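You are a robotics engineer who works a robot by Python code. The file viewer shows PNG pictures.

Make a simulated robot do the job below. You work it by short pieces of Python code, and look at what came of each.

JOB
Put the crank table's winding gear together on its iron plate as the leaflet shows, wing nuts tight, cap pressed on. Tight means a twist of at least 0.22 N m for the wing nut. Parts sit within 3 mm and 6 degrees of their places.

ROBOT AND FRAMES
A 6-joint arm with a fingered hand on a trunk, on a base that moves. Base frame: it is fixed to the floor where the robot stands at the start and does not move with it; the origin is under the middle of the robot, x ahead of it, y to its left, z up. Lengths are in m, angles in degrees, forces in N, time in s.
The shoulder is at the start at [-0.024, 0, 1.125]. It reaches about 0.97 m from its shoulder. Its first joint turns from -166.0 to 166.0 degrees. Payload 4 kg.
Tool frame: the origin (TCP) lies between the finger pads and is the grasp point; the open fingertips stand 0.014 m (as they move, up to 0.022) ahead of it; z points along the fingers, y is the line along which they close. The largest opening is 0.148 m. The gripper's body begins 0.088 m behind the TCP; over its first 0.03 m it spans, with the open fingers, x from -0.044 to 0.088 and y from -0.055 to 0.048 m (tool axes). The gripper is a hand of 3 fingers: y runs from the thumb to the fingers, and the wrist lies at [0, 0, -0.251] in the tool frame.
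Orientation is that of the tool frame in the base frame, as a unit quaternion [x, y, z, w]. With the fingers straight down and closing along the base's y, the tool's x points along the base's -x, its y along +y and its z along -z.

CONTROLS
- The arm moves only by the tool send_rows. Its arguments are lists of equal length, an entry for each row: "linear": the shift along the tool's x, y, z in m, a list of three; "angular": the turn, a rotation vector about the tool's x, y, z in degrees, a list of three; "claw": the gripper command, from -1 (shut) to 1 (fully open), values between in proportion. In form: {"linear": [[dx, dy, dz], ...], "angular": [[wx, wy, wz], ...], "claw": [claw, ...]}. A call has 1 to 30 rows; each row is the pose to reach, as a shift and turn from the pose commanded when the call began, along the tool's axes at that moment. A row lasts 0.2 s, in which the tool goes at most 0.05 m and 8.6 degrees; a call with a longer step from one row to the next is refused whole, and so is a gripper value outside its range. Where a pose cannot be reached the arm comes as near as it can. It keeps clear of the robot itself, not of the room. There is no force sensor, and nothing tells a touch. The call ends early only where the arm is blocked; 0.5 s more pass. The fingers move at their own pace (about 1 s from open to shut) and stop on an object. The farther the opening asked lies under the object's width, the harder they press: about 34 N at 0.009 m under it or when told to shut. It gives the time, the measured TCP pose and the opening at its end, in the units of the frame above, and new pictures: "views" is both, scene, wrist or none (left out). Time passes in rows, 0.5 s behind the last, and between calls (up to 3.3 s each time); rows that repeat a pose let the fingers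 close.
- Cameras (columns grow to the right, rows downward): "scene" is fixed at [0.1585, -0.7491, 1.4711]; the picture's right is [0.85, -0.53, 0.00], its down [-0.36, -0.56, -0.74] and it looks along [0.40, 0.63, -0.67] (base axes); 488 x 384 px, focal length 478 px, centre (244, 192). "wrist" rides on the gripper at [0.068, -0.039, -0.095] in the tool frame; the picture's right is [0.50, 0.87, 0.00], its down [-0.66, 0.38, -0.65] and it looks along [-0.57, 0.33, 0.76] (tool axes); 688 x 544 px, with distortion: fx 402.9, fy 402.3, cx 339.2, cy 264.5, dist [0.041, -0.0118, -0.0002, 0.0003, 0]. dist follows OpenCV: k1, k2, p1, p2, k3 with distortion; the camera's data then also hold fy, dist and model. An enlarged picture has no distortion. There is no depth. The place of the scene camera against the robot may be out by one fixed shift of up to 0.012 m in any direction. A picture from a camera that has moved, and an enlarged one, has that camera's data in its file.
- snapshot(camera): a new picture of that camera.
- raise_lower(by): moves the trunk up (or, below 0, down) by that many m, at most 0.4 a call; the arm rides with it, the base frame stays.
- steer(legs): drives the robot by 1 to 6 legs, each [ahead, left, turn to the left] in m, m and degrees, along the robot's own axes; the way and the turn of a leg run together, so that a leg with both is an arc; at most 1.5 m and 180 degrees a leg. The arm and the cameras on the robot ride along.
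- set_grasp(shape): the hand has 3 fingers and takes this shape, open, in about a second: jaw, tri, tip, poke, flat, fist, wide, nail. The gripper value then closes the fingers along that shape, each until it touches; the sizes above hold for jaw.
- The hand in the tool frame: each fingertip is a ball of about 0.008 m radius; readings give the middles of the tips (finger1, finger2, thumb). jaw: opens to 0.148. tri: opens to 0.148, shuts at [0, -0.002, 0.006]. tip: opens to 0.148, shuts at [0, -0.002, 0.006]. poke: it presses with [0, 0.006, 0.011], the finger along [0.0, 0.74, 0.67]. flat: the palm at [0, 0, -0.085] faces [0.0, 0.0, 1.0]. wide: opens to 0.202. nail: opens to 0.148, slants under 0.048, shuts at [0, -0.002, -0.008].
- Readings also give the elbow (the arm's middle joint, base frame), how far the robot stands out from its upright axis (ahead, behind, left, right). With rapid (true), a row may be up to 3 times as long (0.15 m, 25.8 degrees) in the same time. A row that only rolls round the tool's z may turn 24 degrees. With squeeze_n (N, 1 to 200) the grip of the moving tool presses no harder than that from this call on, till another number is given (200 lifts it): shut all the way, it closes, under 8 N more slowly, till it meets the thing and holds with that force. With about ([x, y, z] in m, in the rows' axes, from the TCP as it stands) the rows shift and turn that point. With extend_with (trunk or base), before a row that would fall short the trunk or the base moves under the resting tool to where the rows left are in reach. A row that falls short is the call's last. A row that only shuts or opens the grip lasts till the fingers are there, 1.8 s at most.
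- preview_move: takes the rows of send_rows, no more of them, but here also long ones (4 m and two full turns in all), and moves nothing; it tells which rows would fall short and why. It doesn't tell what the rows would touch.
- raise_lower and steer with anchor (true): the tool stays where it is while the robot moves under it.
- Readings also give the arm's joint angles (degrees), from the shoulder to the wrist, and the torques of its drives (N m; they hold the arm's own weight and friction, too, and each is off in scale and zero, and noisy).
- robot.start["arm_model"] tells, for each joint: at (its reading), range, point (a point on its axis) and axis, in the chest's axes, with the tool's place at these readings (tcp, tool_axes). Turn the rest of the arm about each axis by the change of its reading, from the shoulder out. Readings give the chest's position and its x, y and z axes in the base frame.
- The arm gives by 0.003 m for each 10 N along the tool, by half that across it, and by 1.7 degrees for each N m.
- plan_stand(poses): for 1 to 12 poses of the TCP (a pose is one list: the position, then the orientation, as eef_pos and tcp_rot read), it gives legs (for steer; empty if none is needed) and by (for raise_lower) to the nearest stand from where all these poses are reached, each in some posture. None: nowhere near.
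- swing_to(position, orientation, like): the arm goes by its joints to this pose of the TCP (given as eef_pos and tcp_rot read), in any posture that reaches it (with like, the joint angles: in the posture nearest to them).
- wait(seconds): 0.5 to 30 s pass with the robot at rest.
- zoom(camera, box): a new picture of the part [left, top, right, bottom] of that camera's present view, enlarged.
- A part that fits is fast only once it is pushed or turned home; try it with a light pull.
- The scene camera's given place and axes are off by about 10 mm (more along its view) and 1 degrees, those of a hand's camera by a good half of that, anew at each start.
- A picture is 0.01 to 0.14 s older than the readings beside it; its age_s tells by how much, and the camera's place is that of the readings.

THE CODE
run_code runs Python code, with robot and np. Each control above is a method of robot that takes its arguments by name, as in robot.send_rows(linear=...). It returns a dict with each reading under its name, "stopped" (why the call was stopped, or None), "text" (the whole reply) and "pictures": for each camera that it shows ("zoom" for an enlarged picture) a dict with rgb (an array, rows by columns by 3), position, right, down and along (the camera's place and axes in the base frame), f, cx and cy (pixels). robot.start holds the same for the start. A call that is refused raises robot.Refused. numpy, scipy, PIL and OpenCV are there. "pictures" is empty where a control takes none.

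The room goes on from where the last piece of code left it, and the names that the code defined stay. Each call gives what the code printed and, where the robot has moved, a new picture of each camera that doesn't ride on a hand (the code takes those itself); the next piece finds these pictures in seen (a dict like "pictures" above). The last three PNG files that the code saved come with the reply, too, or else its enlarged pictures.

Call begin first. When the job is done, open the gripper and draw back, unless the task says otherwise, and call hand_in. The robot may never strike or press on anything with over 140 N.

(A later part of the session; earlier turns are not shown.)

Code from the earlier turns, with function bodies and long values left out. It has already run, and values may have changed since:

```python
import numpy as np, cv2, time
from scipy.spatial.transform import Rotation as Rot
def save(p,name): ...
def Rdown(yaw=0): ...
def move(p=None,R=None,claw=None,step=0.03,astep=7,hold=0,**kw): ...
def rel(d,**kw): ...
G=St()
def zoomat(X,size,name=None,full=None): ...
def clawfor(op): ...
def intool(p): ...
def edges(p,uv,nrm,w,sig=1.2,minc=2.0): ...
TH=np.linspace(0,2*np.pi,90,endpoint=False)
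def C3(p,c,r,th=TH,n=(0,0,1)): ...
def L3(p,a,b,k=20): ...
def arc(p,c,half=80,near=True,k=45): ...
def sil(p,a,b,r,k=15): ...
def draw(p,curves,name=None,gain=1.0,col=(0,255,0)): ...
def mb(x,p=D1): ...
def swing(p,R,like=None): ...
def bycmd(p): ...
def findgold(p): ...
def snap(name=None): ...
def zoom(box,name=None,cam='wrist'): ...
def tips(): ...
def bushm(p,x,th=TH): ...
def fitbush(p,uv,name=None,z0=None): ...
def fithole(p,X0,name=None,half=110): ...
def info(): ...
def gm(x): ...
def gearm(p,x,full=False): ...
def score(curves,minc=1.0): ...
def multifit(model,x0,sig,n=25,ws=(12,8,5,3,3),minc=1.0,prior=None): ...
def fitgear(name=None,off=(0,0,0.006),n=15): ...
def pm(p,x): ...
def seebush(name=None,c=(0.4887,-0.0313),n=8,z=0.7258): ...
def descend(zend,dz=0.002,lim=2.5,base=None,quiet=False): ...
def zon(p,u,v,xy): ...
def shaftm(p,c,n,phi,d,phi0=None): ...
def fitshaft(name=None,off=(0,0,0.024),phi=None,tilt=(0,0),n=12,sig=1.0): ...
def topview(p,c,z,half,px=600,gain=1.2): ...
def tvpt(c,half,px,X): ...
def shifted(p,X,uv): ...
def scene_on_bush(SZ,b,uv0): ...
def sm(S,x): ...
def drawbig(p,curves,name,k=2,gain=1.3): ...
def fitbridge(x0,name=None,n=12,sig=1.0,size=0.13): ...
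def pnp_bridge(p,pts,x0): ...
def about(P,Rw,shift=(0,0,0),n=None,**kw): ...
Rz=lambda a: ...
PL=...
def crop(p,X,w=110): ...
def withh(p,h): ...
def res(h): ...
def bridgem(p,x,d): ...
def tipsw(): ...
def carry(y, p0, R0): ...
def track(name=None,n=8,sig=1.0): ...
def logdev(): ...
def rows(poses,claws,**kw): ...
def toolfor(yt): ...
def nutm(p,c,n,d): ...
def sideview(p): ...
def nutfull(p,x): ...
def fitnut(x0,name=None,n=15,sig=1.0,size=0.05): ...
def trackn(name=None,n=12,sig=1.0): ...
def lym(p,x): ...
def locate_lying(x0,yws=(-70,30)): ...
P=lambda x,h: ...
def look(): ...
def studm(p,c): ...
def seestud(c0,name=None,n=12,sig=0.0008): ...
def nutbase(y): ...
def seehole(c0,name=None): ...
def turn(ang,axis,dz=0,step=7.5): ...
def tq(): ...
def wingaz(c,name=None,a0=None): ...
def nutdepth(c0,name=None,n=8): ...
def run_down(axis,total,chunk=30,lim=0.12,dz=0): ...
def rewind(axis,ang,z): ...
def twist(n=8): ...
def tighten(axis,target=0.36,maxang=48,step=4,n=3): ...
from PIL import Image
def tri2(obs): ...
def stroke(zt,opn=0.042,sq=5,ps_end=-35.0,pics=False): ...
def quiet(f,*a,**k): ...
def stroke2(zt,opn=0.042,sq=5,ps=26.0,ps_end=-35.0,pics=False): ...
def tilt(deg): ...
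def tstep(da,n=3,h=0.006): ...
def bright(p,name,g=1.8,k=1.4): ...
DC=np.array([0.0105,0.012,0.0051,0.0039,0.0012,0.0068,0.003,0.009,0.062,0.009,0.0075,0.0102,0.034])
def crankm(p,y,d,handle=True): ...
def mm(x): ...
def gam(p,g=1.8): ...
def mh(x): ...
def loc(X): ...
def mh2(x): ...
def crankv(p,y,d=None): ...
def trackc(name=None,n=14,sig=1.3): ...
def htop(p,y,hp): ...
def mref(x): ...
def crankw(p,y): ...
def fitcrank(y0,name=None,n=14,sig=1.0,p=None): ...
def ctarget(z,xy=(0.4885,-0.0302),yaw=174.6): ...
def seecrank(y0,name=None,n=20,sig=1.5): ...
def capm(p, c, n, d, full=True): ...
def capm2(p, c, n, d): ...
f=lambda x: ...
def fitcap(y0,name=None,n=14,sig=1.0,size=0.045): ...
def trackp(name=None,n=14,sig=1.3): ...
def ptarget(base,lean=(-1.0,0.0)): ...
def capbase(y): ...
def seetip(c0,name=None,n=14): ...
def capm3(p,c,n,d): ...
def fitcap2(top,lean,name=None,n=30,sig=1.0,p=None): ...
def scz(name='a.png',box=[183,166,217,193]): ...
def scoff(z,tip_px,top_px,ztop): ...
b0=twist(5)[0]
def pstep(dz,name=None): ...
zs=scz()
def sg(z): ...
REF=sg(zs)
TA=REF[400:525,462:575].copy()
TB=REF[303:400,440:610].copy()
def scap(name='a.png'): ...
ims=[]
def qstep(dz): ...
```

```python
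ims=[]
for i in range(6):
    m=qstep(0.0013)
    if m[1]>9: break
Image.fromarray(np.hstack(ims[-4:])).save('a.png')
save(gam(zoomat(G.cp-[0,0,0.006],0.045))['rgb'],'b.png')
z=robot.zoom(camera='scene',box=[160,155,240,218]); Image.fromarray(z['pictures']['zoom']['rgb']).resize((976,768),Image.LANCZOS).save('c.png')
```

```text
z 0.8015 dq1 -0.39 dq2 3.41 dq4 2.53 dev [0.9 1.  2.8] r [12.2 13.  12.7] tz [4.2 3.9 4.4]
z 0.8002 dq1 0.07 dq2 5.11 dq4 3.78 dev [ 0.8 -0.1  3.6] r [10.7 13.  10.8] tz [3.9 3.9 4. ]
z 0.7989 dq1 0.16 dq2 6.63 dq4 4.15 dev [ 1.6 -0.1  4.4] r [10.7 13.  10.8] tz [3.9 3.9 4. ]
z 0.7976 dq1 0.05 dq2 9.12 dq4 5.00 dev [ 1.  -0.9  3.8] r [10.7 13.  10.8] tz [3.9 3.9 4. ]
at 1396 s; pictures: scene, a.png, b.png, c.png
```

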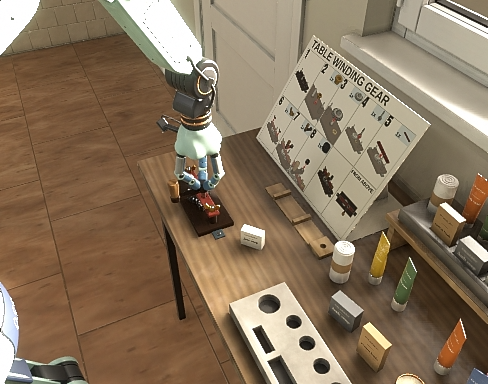

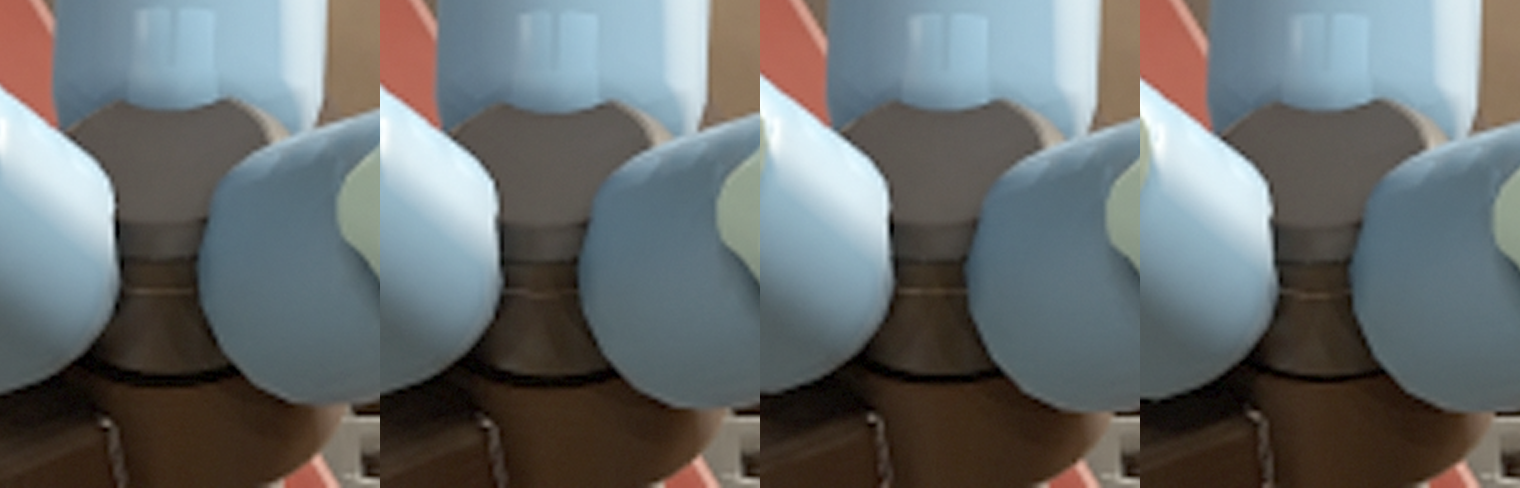

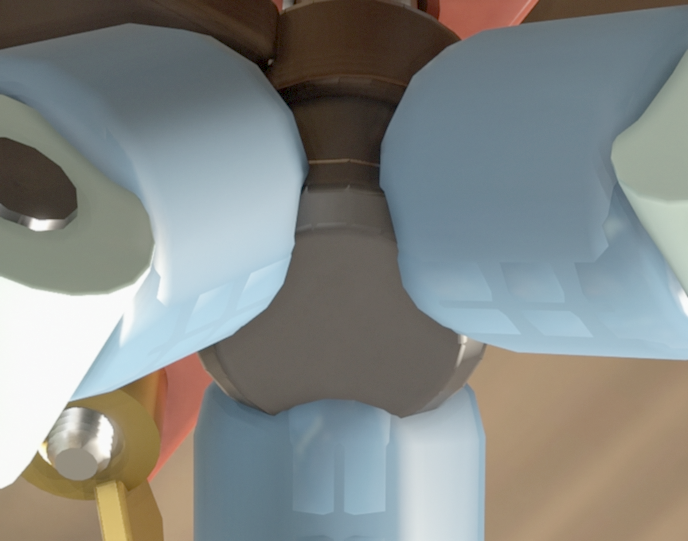

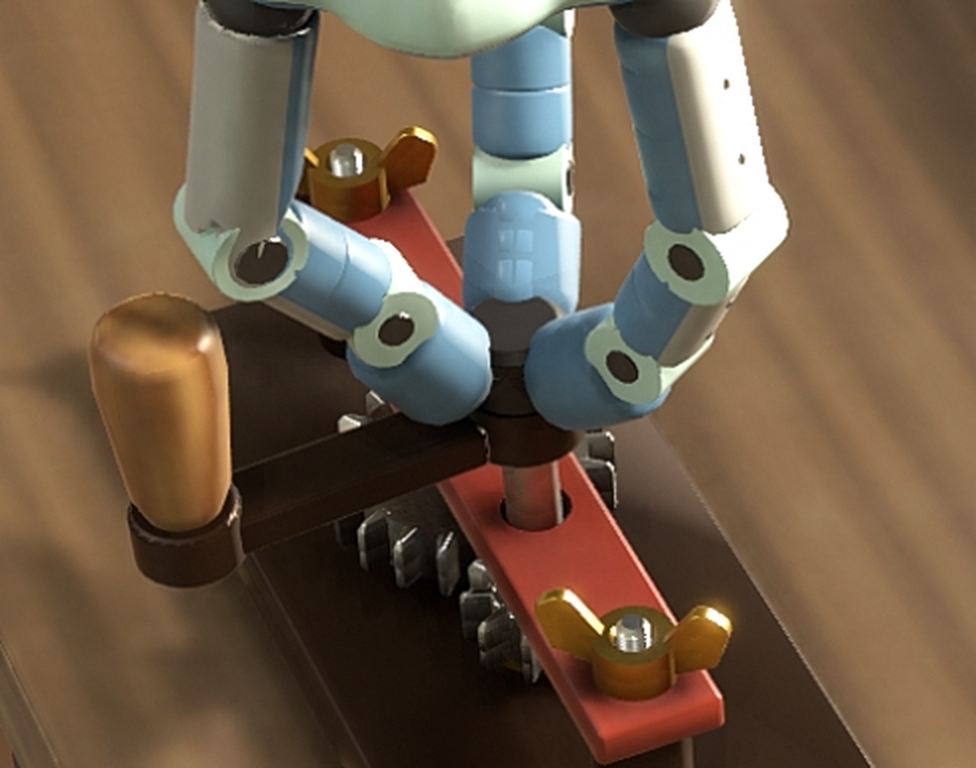

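```python
ims=[]
for i in range(4):
    m=qstep(0.0013)
    if m[1]>13: break
move([G.cp[0],G.cp[1],0.8035],step=0.002,hold=1); qstep(0)
move(claw=clawfor(0.04),hold=6); qstep(0)
Image.fromarray(np.hstack(ims[-4:])).save('a.png')
y,p=fitcap(np.r_[0.486,-0.030,0.8030,0,0,0],'b.png',n=25,sig=2)
z=robot.zoom(camera='scene',box=[160,155,240,218]); Image.fromarray(z['pictures']['zoom']['rgb']).resize((976,768),Image.LANCZOS).save('c.png')
```

```text
z 0.7963 dq1 0.10 dq2 9.25 dq4 5.24 dev [1.4 0.8 5.4] r [11.7 13.  11.1] tz [4.1 3.9 2.8]
z 0.7950 dq1 0.07 dq2 10.69 dq4 5.63 dev [1.7 0.8 6.4] r [11.3 13.  12.5] tz [3.9 3.9 4.1]
z 0.7937 dq1 -0.43 dq2 12.29 dq4 6.54 dev [1.7 0.9 7.6] r [10.6 13.  12.5] tz [2.6 3.9 4.1]
z 0.7924 dq1 0.35 dq2 14.07 dq4 7.53 dev [ 2.5 -1.1  9.6] r [10.6 11.6 12.5] tz [2.6 2.7 4.1]
z 0.8035 dq1 -0.00 dq2 0.52 dq4 1.05 dev [1.1 0.2 0.1] r [10.6 12.5 12.5] tz [3.7 4.1 4.1]
z 0.8035 dq1 -0.11 dq2 -0.26 dq4 0.25 dev [ 0.7  0.1 -0.2] r [28.3 27.1 28.1] tz [6.2 5.1 6.1]
  score 89 of 159
cap [484.451  -29.602  804.1288] lean x,y [-5.43  1.16] rel [-0.8484  0.3352  0.6288]
at 1408 s; pictures: scene, a.png, b.png, c.png
```

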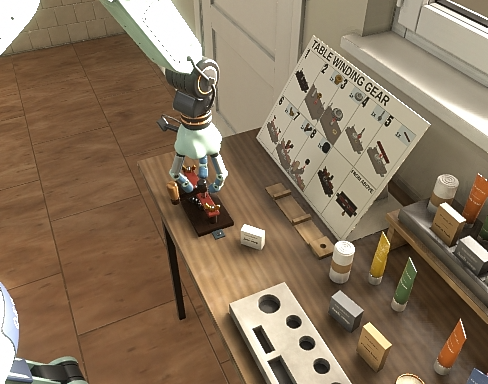

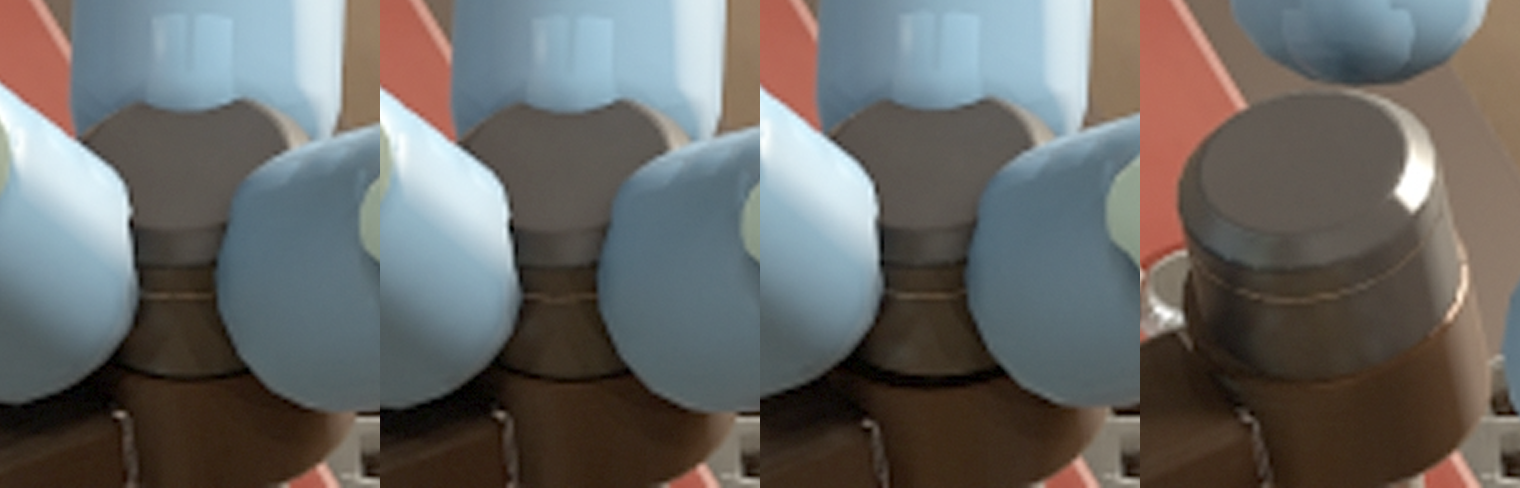

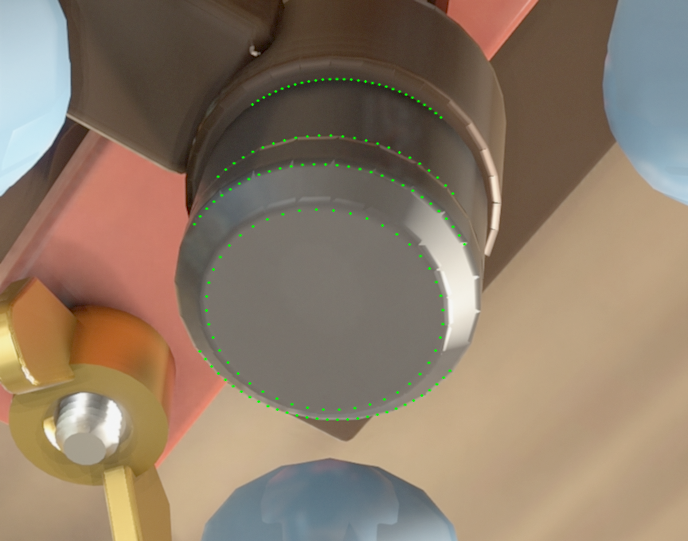

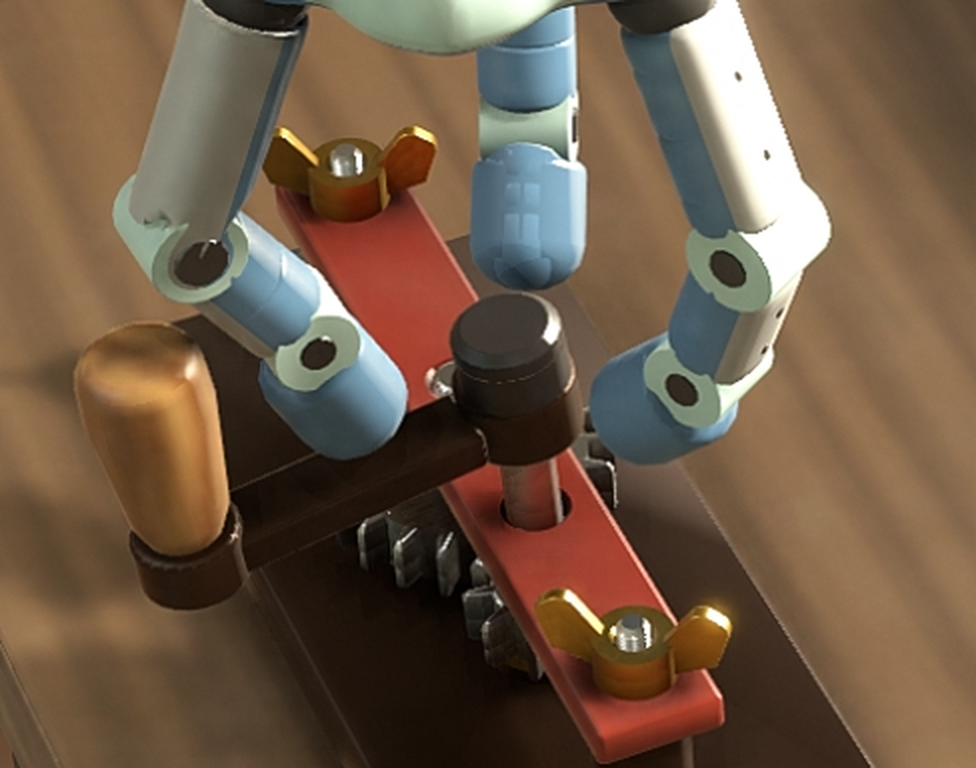

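```python
move([G.cp[0],G.cp[1],0.87],step=0.012)
move([0.455,-0.02,0.87],Rdown(-127),claw=clawfor(0.09),hold=4)
yb,pb=seecrank(np.r_[0.4850,-0.030,0.7915,np.radians([175,6,0])],'b.png',sig=2.5)
y,p=fitcap(np.r_[0.484,-0.030,0.8040,0,np.radians(-5),0],'c.png',n=25,sig=2)
zs=scz('a.png',[183,172,217,199])
```

```text
score 143 of 298
crank [485.378  -28.515  792.3948] [177.1798   6.1507   0.8003]
  score 87 of 159
cap [484.5061 -29.5731 804.9214] lean x,y [-6.38  0.38] rel [ 29.5061  -9.5731 -65.0786]
at 1412 s; pictures: scene, b.png, c.png, a.png
```

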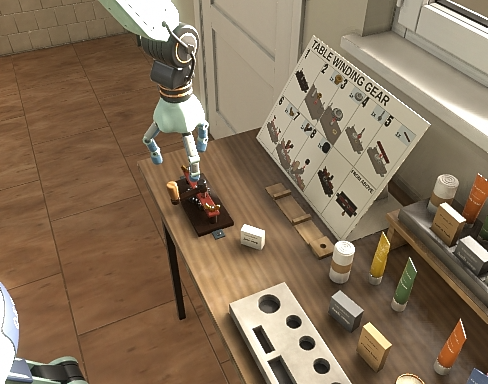

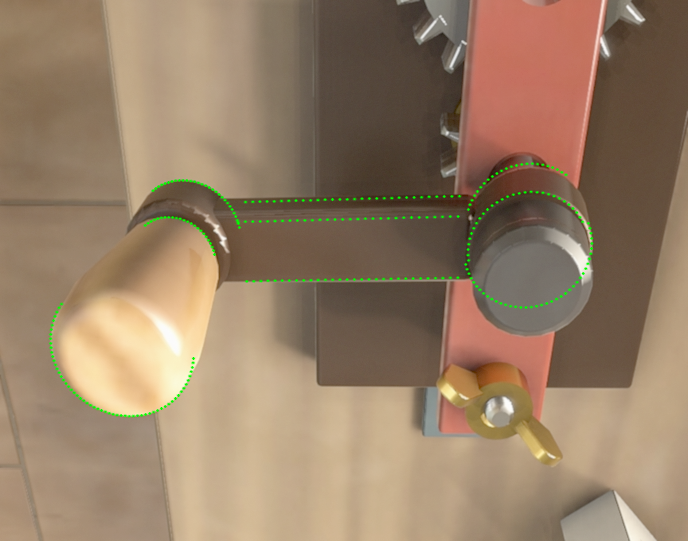

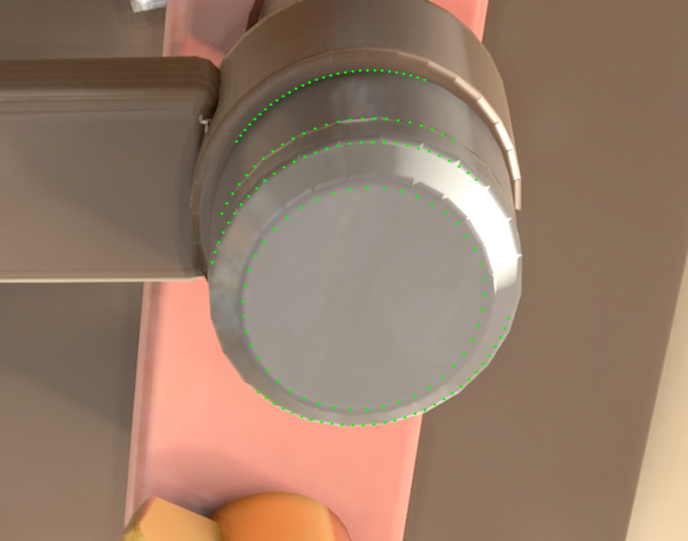

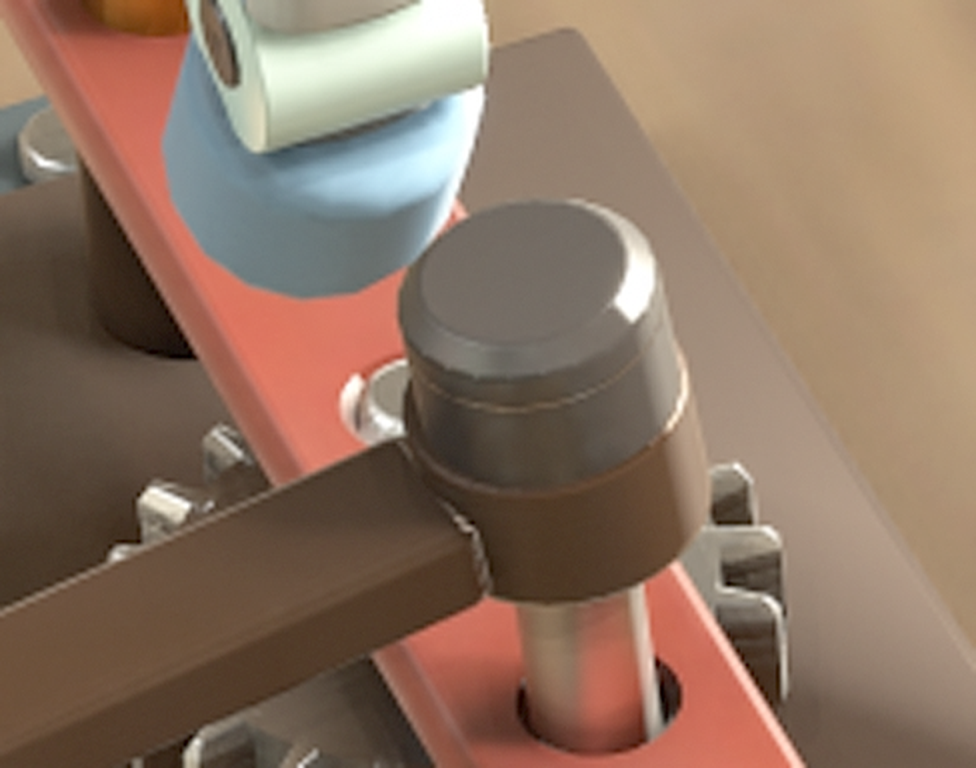

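```python
print({k:np.round(v,4) for k,v in PL.items()})
move([0.492,-0.045,0.865],Rdown(-127),hold=1); F=snap()
za=zoomat(np.array([0.4933,0.007,0.7576]),0.03,'a.png',full=F); zb=gam(zoomat(np.array([0.488,-0.0305,0.762]),0.04,None,full=F),1.4); save(zb['rgb'],'b.png')
move([0.480,-0.105,0.845],Rdown(-127+0),hold=1)
move([0.494,0.02,0.86],Rdown(-127),hold=1); zc=gam(zoomat(np.array([0.488,-0.0305,0.755]),0.06),1.4); save(zc['rgb'],'c.png')
```

```text
{'L': array([0.4999, 0.0656, 0.7693]), 'R': array([ 0.4822, -0.0776,  0.7692]), 'S': array([ 0.4887, -0.0308,  0.7969]), 'P': array([0.4933, 0.007 , 0.7585])}
at 1415 s; pictures: scene, a.png, b.png, c.png
```

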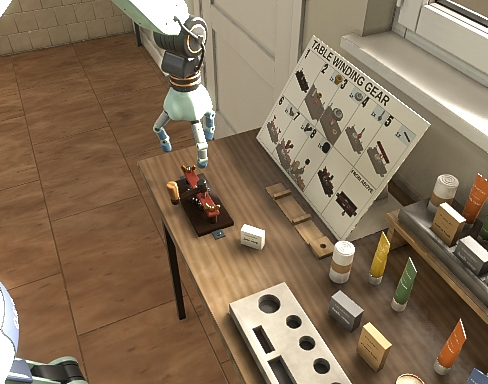

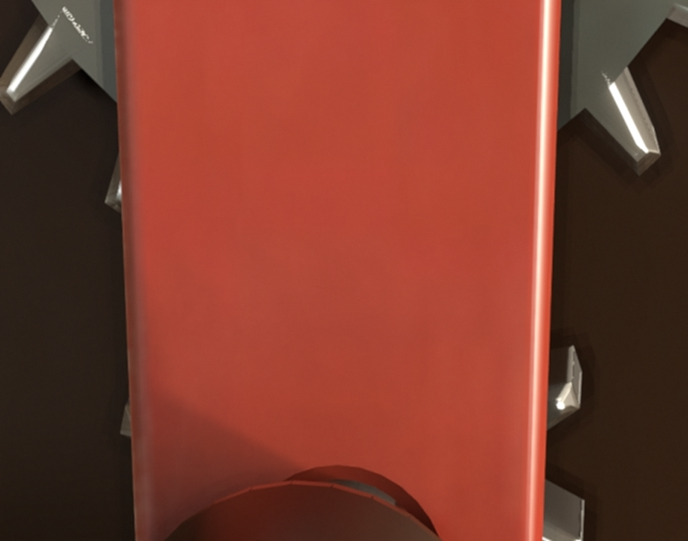

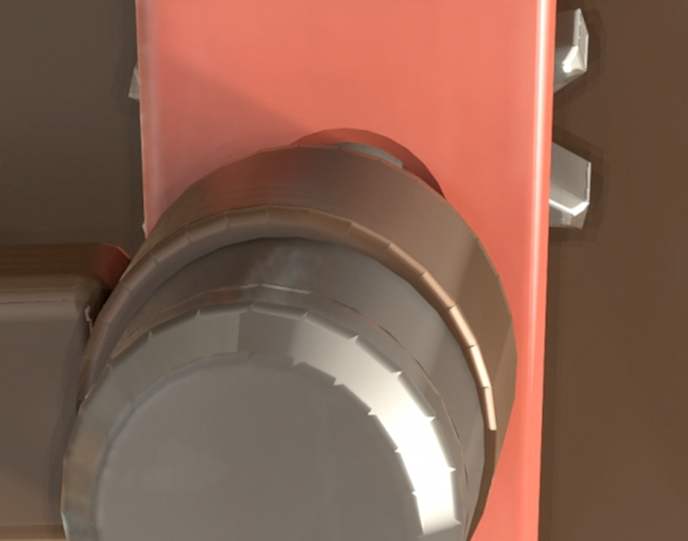

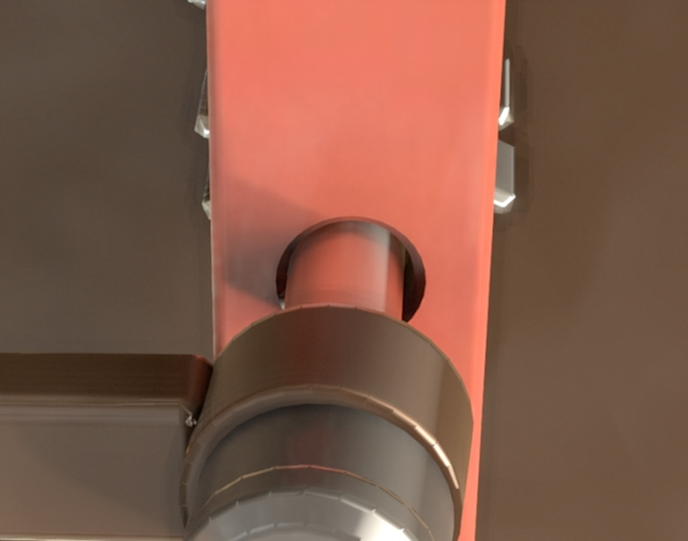

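```python
move([0.4955,0.025,0.835],Rdown(-127),hold=1); F=snap('c.png')
za=zoomat(np.array([0.4933,0.007,0.7576]),0.03,'a.png',full=F); print(za['position'])
def mpin(x): return [C3(za,[x[0],x[1],0.7585],x[2],TH[::2]),C3(za,[x[3],x[4],0.7576],x[5],TH[::2])]
draw(za,mpin([0.4933,0.007,0.0035,0.4933,0.007,0.0055]),'b.png')
```

```text
[0.504  0.0948 0.9311]
at 1416 s; pictures: scene, c.png, a.png, b.png
```

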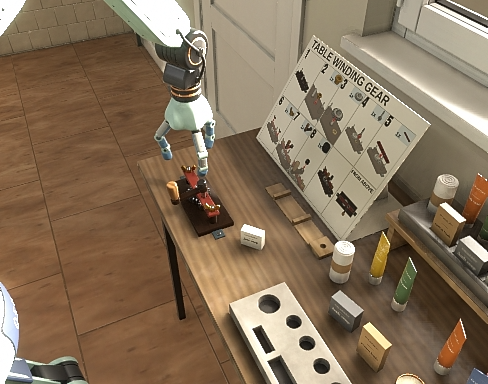

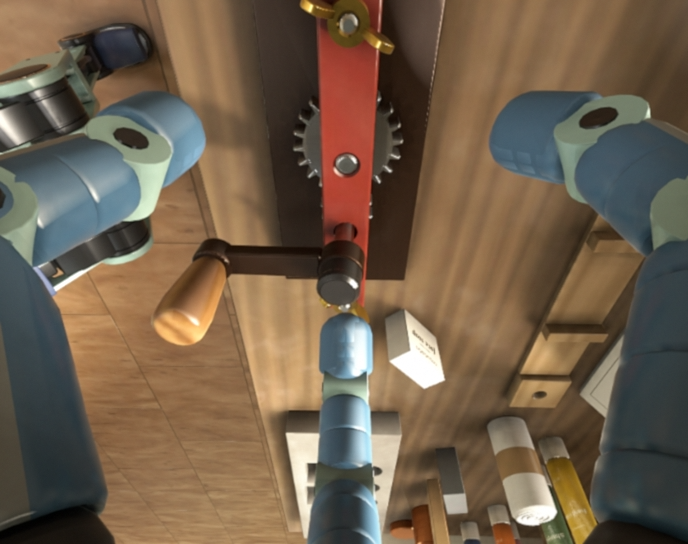

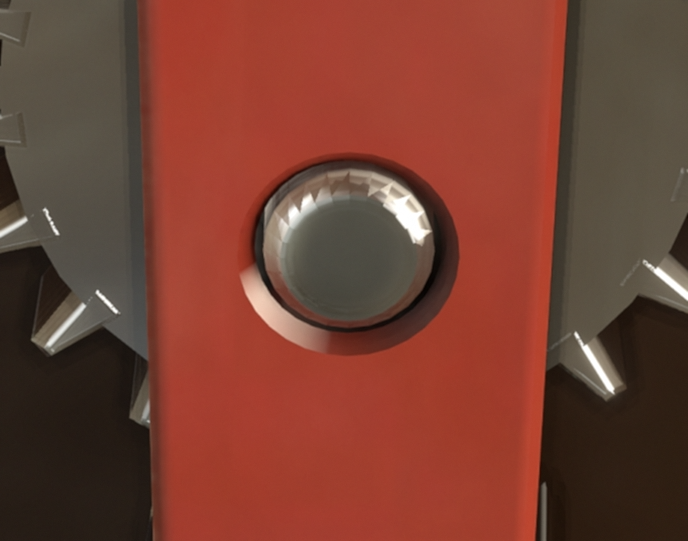

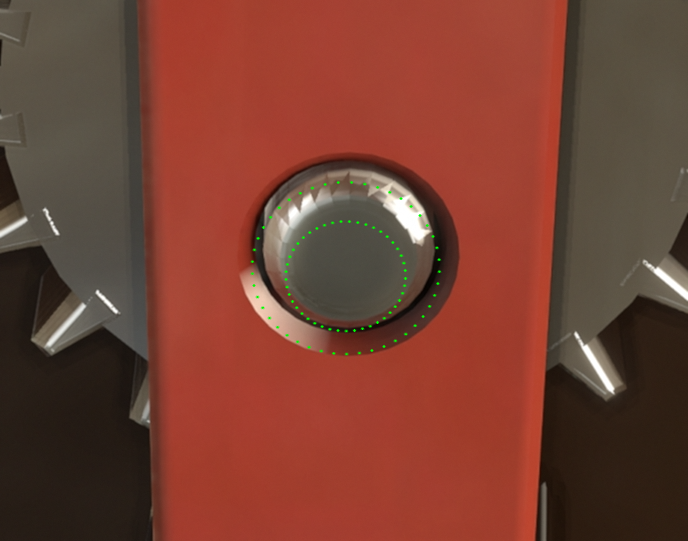

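```python
move([0.4858,-0.0298,0.865],Rdown(-94)); move(claw=-1,squeeze_n=25,hold=6); info()
move([0.4858,-0.0298,0.8235],step=0.008,hold=1); b0=twist(4)[0]
BOX=[183,168,217,195]
def qstep(dz,dx=0):
    if dz or dx: rel([dx,0,-dz],hold=1)
    m=twist(2)[0]-b0; t=np.array(G.last['fingertips'])*1000
    print('z %.4f dq1 %.2f dq2 %.2f dq4 %.2f'%(G.cp[2],m[0],m[1],m[3]),'dev',((G.p-G.cp)*1000).round(1),'r',np.hypot(t[:,0],t[:,1]).round(1),'tz',t[:,2])
    ims.append(sg(scz('a.png',BOX))[230:768,360:740].astype(np.uint8)); return m
ims=[]; qstep(0)
for i in range(6):
    m=qstep(0.002)
    if m[1]>6: break
Image.fromarray(np.hstack([ims[0]]+ims[-3:])).save('a.png')
z=robot.zoom(camera='scene',box=[160,155,240,218]); Image.fromarray(z['pictures']['zoom']['rgb']).resize((976,768),Image.LANCZOS).save('c.png')
```

```text
cmd z 0.8650 dev [ 0.2 -0.2 -0.2] dyaw -0.13 tq [0.28, -22.8, -0.12, -4.57, 0.09, 0.0, -0.13] tip r [6.8 6.5 3.6] z [4.9 5.9 6. ]
z 0.8235 dq1 -0.12 dq2 0.20 dq4 -0.13 dev [-0.2  0.   0.4] r [6.8 6.5 3.6] tz [4.9 5.9 6. ]
z 0.8215 dq1 0.06 dq2 -0.07 dq4 -0.00 dev [0.3 0.4 0.2] r [6.8 6.5 3.6] tz [4.9 5.9 6. ]
z 0.8195 dq1 0.08 dq2 -0.11 dq4 0.01 dev [ 1.2 -0.1  1.8] r [6.8 6.5 3.6] tz [4.9 5.9 6. ]
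z 0.8175 dq1 0.06 dq2 1.67 dq4 0.85 dev [0.5 1.2 2.8] r [6.8 6.5 3.6] tz [4.9 5.9 6. ]
z 0.8155 dq1 0.06 dq2 2.72 dq4 1.17 dev [0.5 0.  3.4] r [5.1 5.4 3.6] tz [4.9 4.7 4.6]
z 0.8135 dq1 0.29 dq2 5.34 dq4 2.23 dev [ 0.6 -0.2  2.7] r [4.4 4.8 1.9] tz [3.5 4.8 5.4]
z 0.8115 dq1 0.30 dq2 7.29 dq4 3.26 dev [0.7 0.1 4.5] r [4.4 4.8 1.9] tz [3.5 4.8 5.4]
at 1436 s; pictures: scene, a.png, c.png
```

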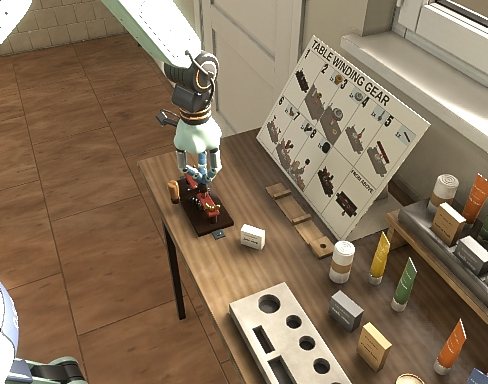

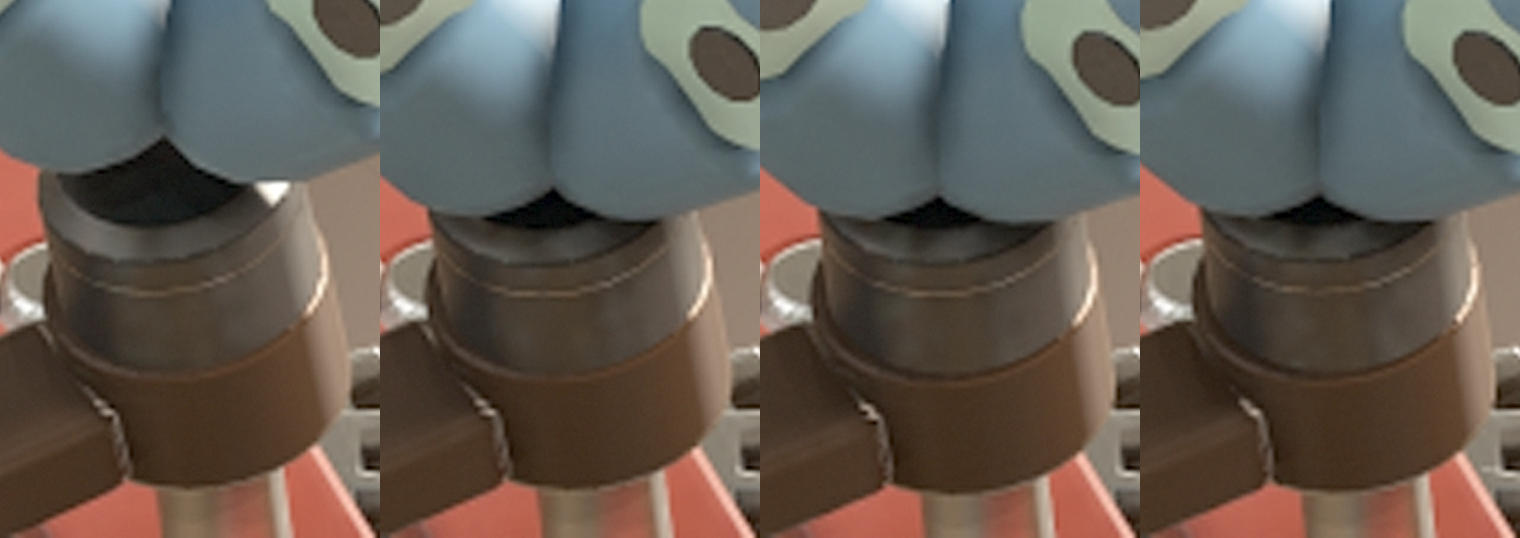

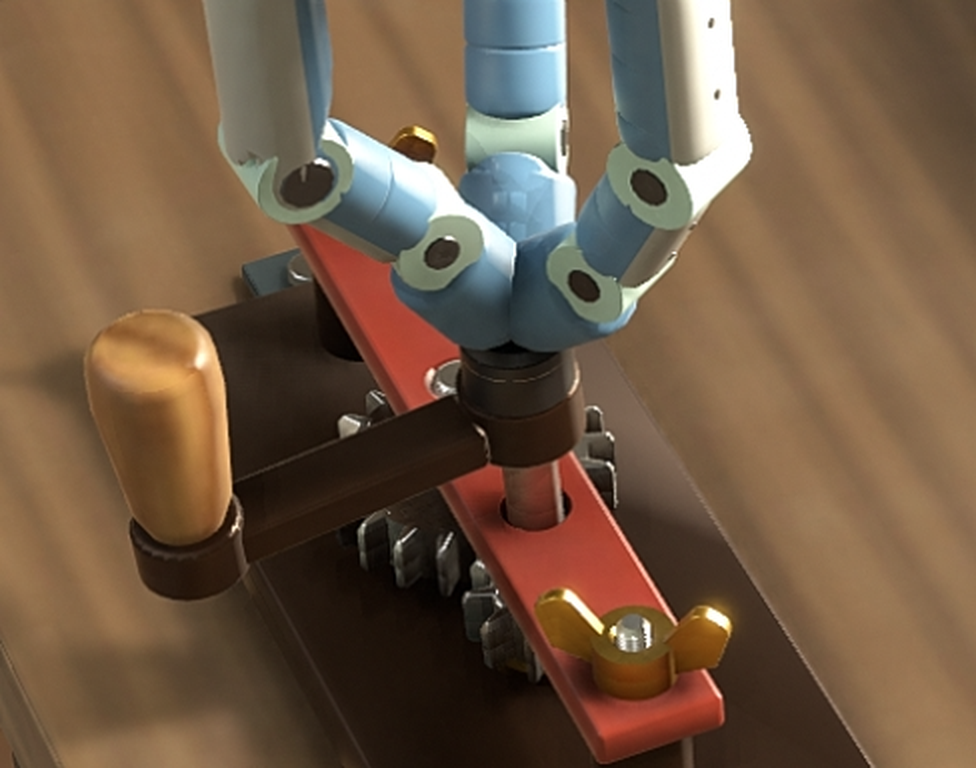

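```python
qstep(0.001,0.0012)
for i in range(5):
    m=qstep(0.002)
    if m[1]>14.5: break
A=[ims[0],ims[-1]]
z=robot.zoom(camera='scene',box=[160,155,240,218]); Image.fromarray(z['pictures']['zoom']['rgb']).resize((976,768),Image.LANCZOS).save('b.png')
move([G.cp[0],G.cp[1],0.8145],step=0.001); qstep(0); A.append(ims[-1])
move([G.cp[0],G.cp[1],0.8215],step=0.0003); qstep(0); A.append(ims[-1])
Image.fromarray(np.hstack(A)).save('a.png')
z=robot.zoom(camera='scene',box=[160,155,240,218]); Image.fromarray(z['pictures']['zoom']['rgb']).resize((976,768),Image.LANCZOS).save('c.png')
```

```text
z 0.8105 dq1 -0.02 dq2 8.40 dq4 3.52 dev [0.4 0.1 6.6] r [4.4 4.8 1.9] tz [3.5 4.8 5.4]
z 0.8085 dq1 0.15 dq2 11.30 dq4 4.85 dev [0.3 0.  8.5] r [4.4 4.8 1.9] tz [3.5 4.8 5.4]
z 0.8065 dq1 0.65 dq2 13.70 dq4 5.55 dev [ 0.5 -0.1 10.4] r [4.4 4.8 1.9] tz [3.5 4.8 5.4]
z 0.8045 dq1 0.51 dq2 16.18 dq4 6.64 dev [ 0.5  0.  12.3] r [4.4 4.8 1.9] tz [3.5 4.8 5.4]
z 0.8145 dq1 0.41 dq2 2.96 dq4 1.30 dev [ 0.2 -0.1  3. ] r [4.4 4.8 1.9] tz [3.5 4.8 5.4]
z 0.8215 dq1 0.03 dq2 0.09 dq4 0.03 dev [-0.2 -1.  -0.3] r [4.4 4.8 1.9] tz [3.5 4.8 5.4]
at 1451 s; pictures: scene, b.png, a.png, c.png
```

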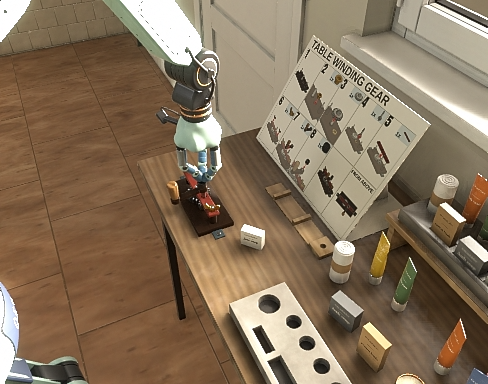

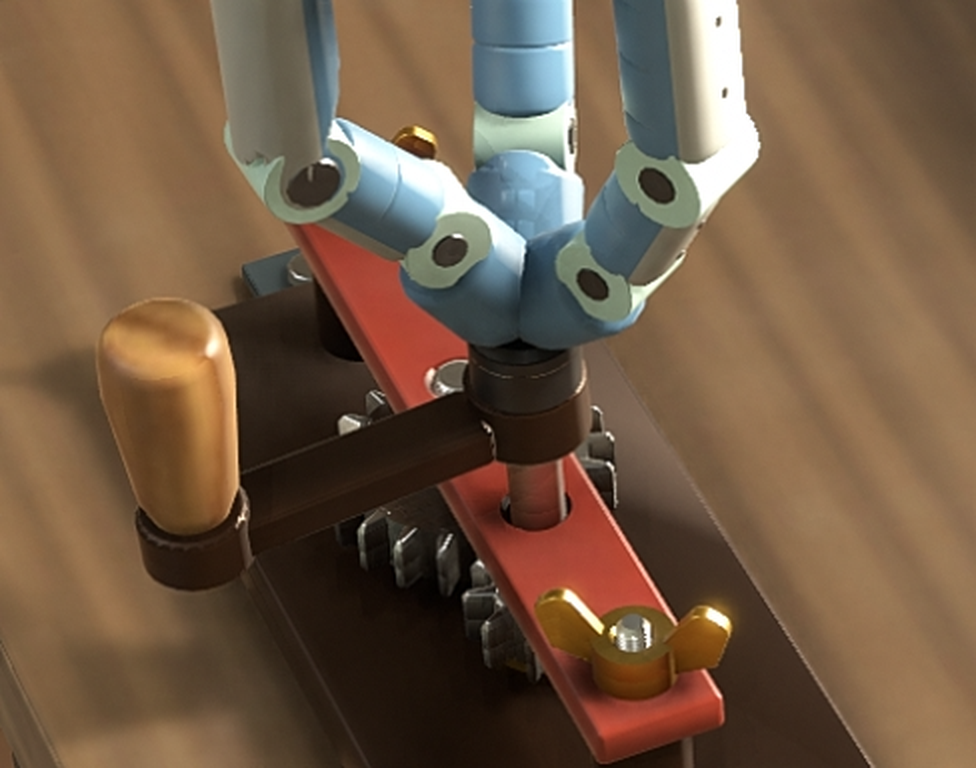

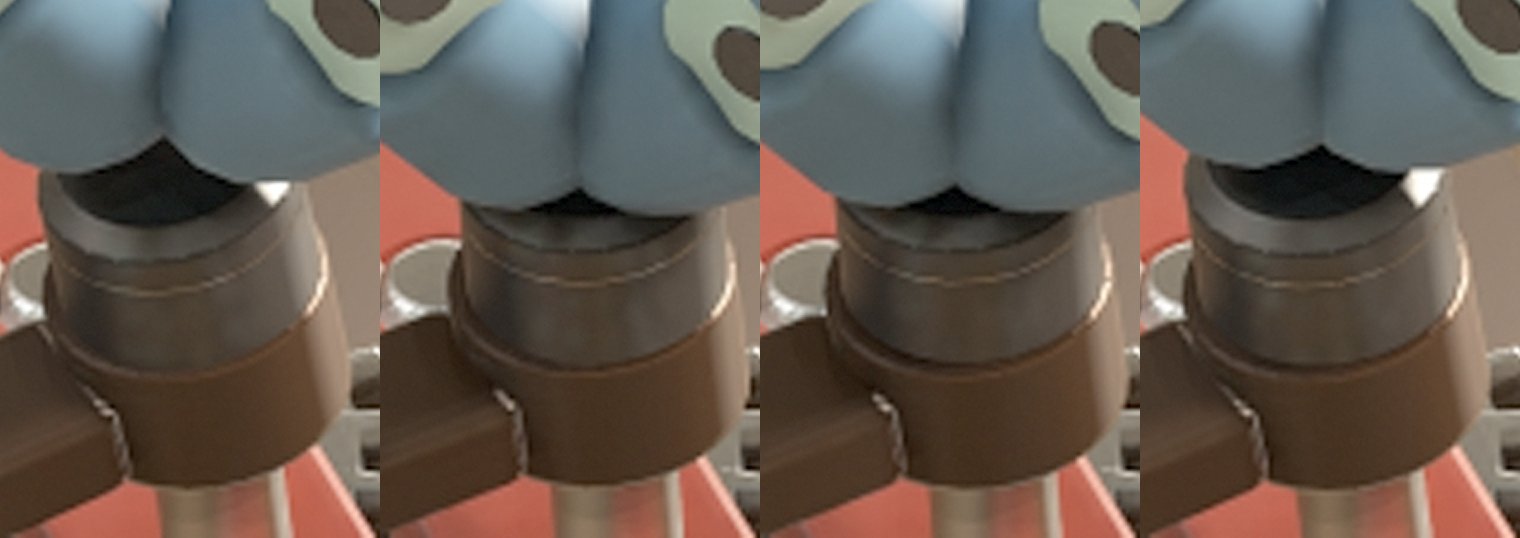

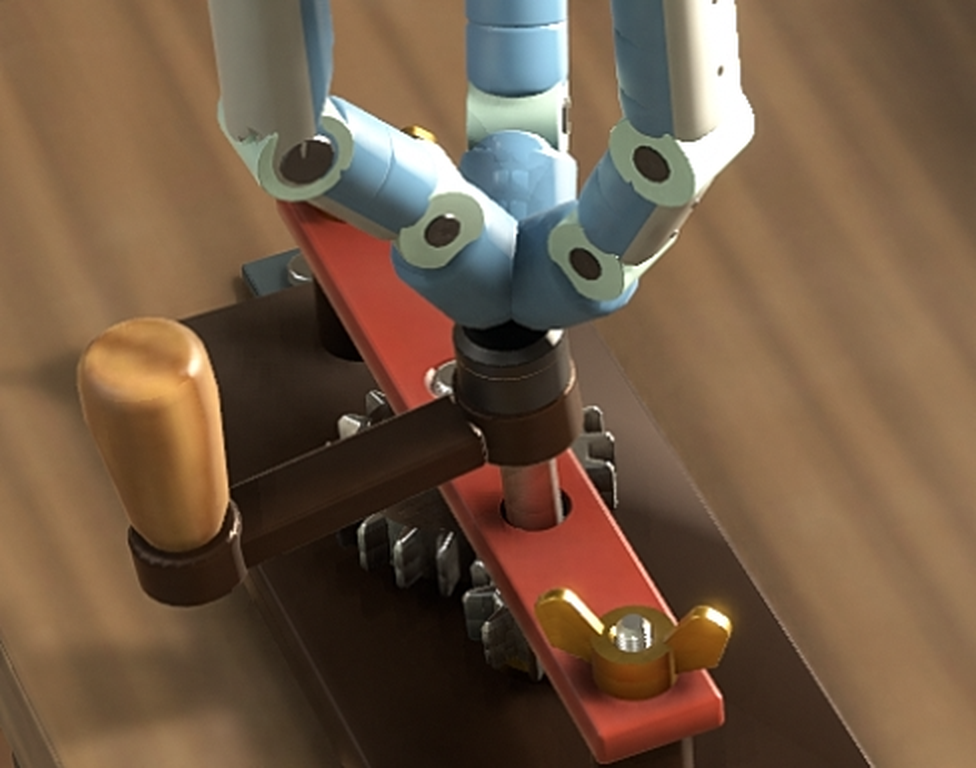

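```python
def survey(n1='b.png',n2='c.png'):
    move([G.cp[0],G.cp[1],0.87],step=0.012)
    move([0.4925,0.0,0.85],Rdown(-127),claw=clawfor(0.09),squeeze_n=200,hold=4)
    pb=gam(zoomat(np.array([0.455,-0.027,0.795]),0.12)); 
    f=lambda y:[crankm(pb,y,DC)[i] for i in (2,11,12,13)]+crankw(pb,y)[-3:]
    yb=multifit(f,np.r_[0.4858,-0.030,0.7912,np.radians([175,5.2,0])],np.array([5e-4,5e-4,5e-4,0.01,0.01,0.01])*1.5,n=25,ws=(12,8,5,3,3),minc=0.6); print('crank',yb[:3]*1000,np.degrees(yb[3:]))
    draw(pb,f(yb),n1)
    y,p=fitcap(np.r_[0.485,-0.030,0.8040,0,np.radians(-4),0],n2,n=25,sig=2)
    return yb,y
yb,y=survey()
z=robot.zoom(camera='scene',box=[160,155,240,218]); Image.fromarray(z['pictures']['zoom']['rgb']).resize((976,768),Image.LANCZOS).save('a.png')
```

```text
score 124 of 228
crank [485.2896 -29.2343 790.6024] [177.2573   4.9506   0.2718]
  score 80 of 159
cap [485.3609 -29.7527 804.6263] lean x,y [-3.35  0.69] rel [ -7.1391 -29.7527 -45.3737]
at 1454 s; pictures: scene, b.png, c.png, a.png
```

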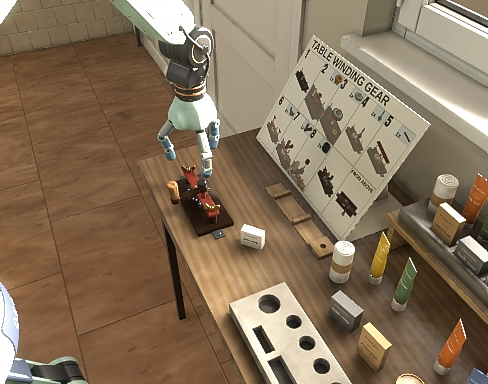

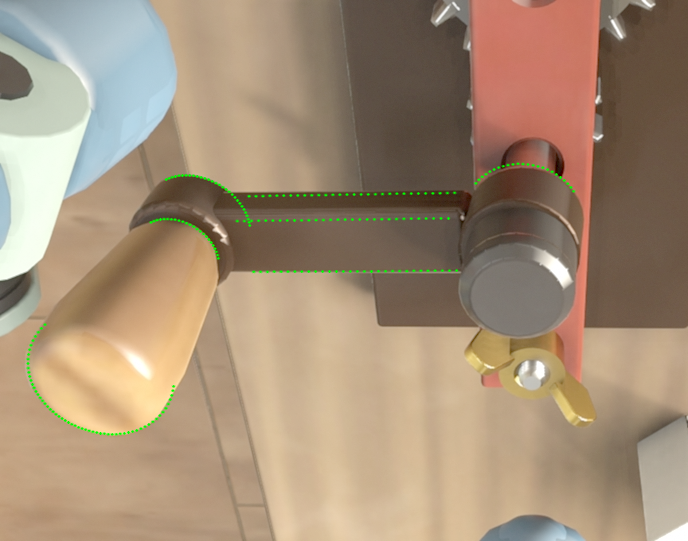

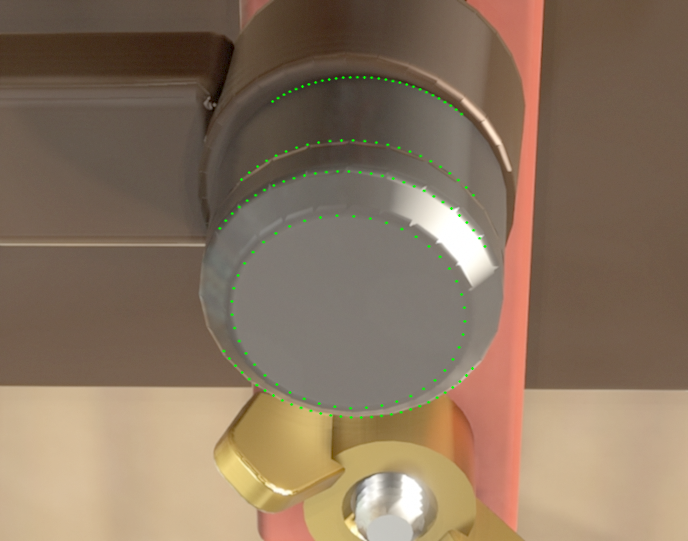

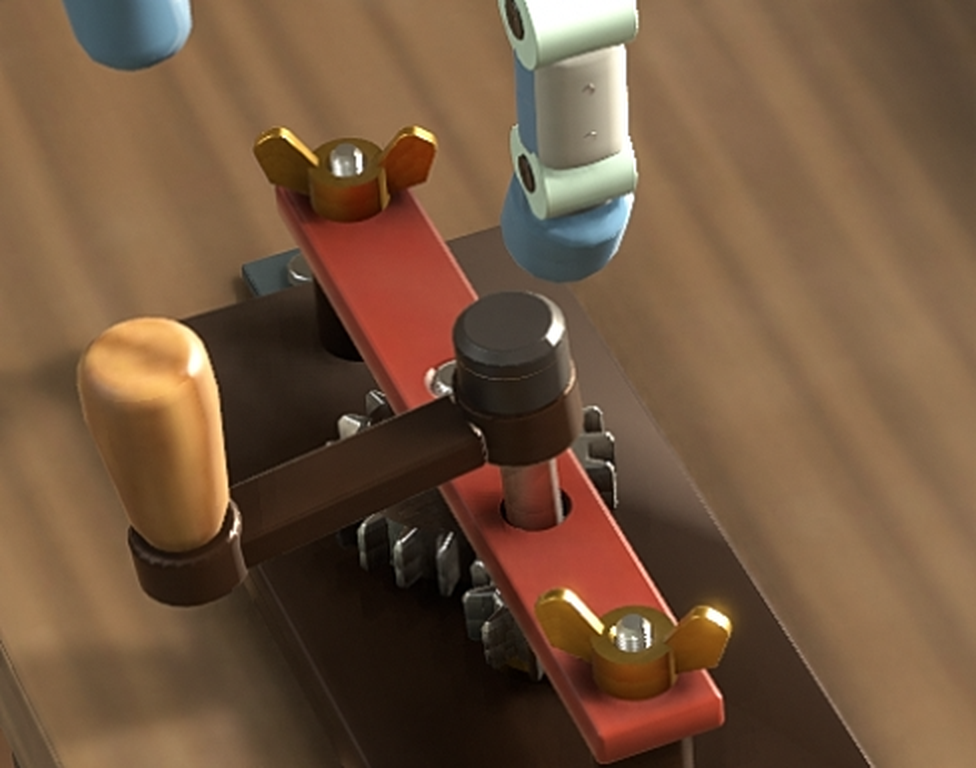

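```python
move([0.4862,-0.0298,0.85],Rdown(-94),claw=clawfor(0.036),hold=4)
move([0.4862,-0.0298,0.8075],step=0.008,hold=1); b0=twist(3)[0]
move(claw=-1,squeeze_n=6,hold=6); ims=[]
def shot(): ims.append(sg(scz('a.png',[183,174,217,201]))[120:768,330:760].astype(np.uint8))
def ustep(dz):
    if dz: rel([0,0,dz],hold=1)
    m=twist(3)[0]-b0; t=np.array(G.last['fingertips'])*1000
    print('z %.4f dq2 %.2f dq4 %.2f'%(G.cp[2],m[1],m[3]),'r',np.hypot(t[:,0],t[:,1]).round(1),'tz',t[:,2]); shot()
ustep(0); ustep(0.0012); ustep(0.0012)
Image.fromarray(np.hstack(ims)).save('a.png')
```

```text
z 0.8075 dq2 -0.40 dq4 -0.51 r [15.  17.6 13.6] tz [5.8 5.1 6. ]
z 0.8087 dq2 -1.32 dq4 -0.79 r [15.  17.3 15.2] tz [5.8 6.  5.5]
z 0.8099 dq2 -1.33 dq4 -0.88 r [15.  17.3 15.2] tz [5.8 6.  5.5]
at 1467 s; pictures: scene, a.png
```

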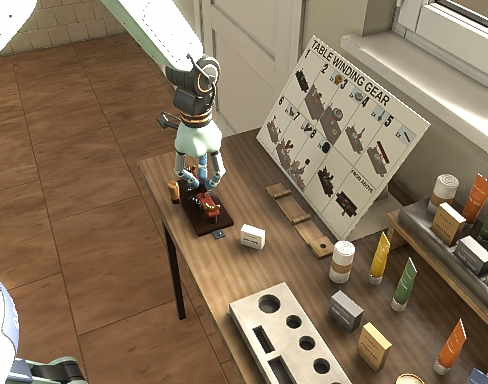

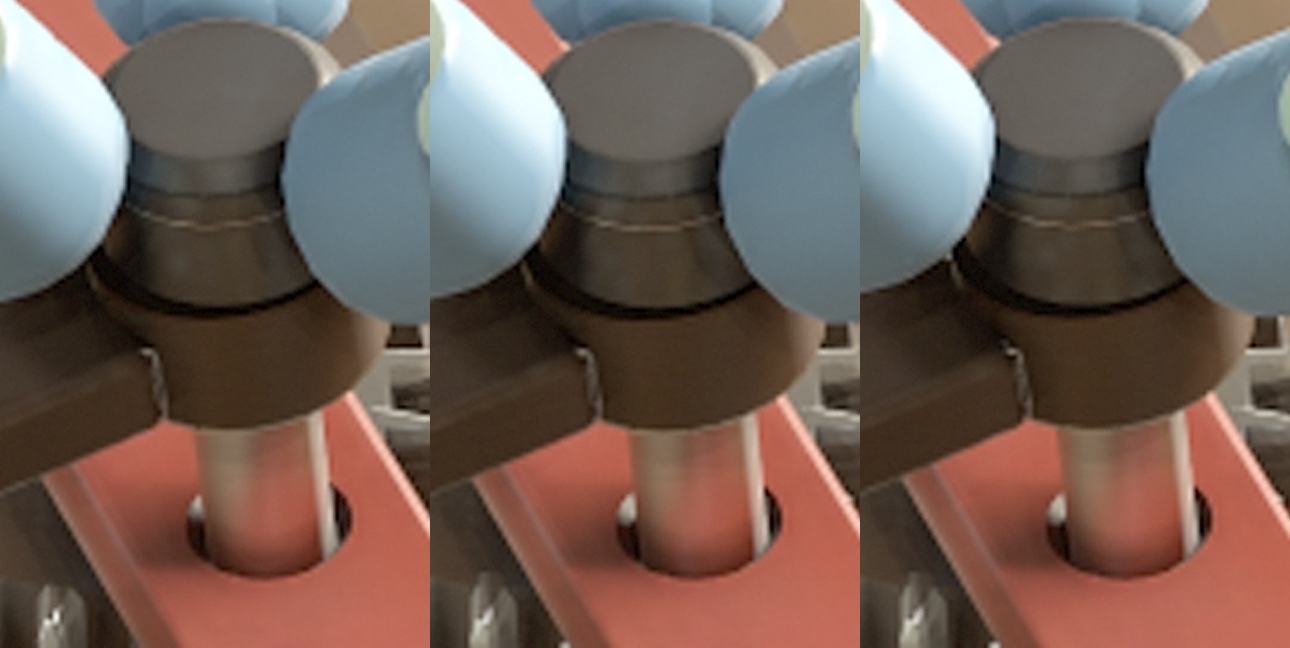

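```python
ims=ims[:1]; ustep(0.0012); ustep(0.001)
Image.fromarray(np.hstack(ims)).save('a.png')
```

```text
z 0.8111 dq2 1.41 dq4 0.39 r [12.1 13.6 12.4] tz [4.7 3.7 5.3]
z 0.8121 dq2 1.33 dq4 0.33 r [11.  13.6  9.2] tz [4.9 3.7 4.6]
at 1472 s; pictures: scene, a.png
```

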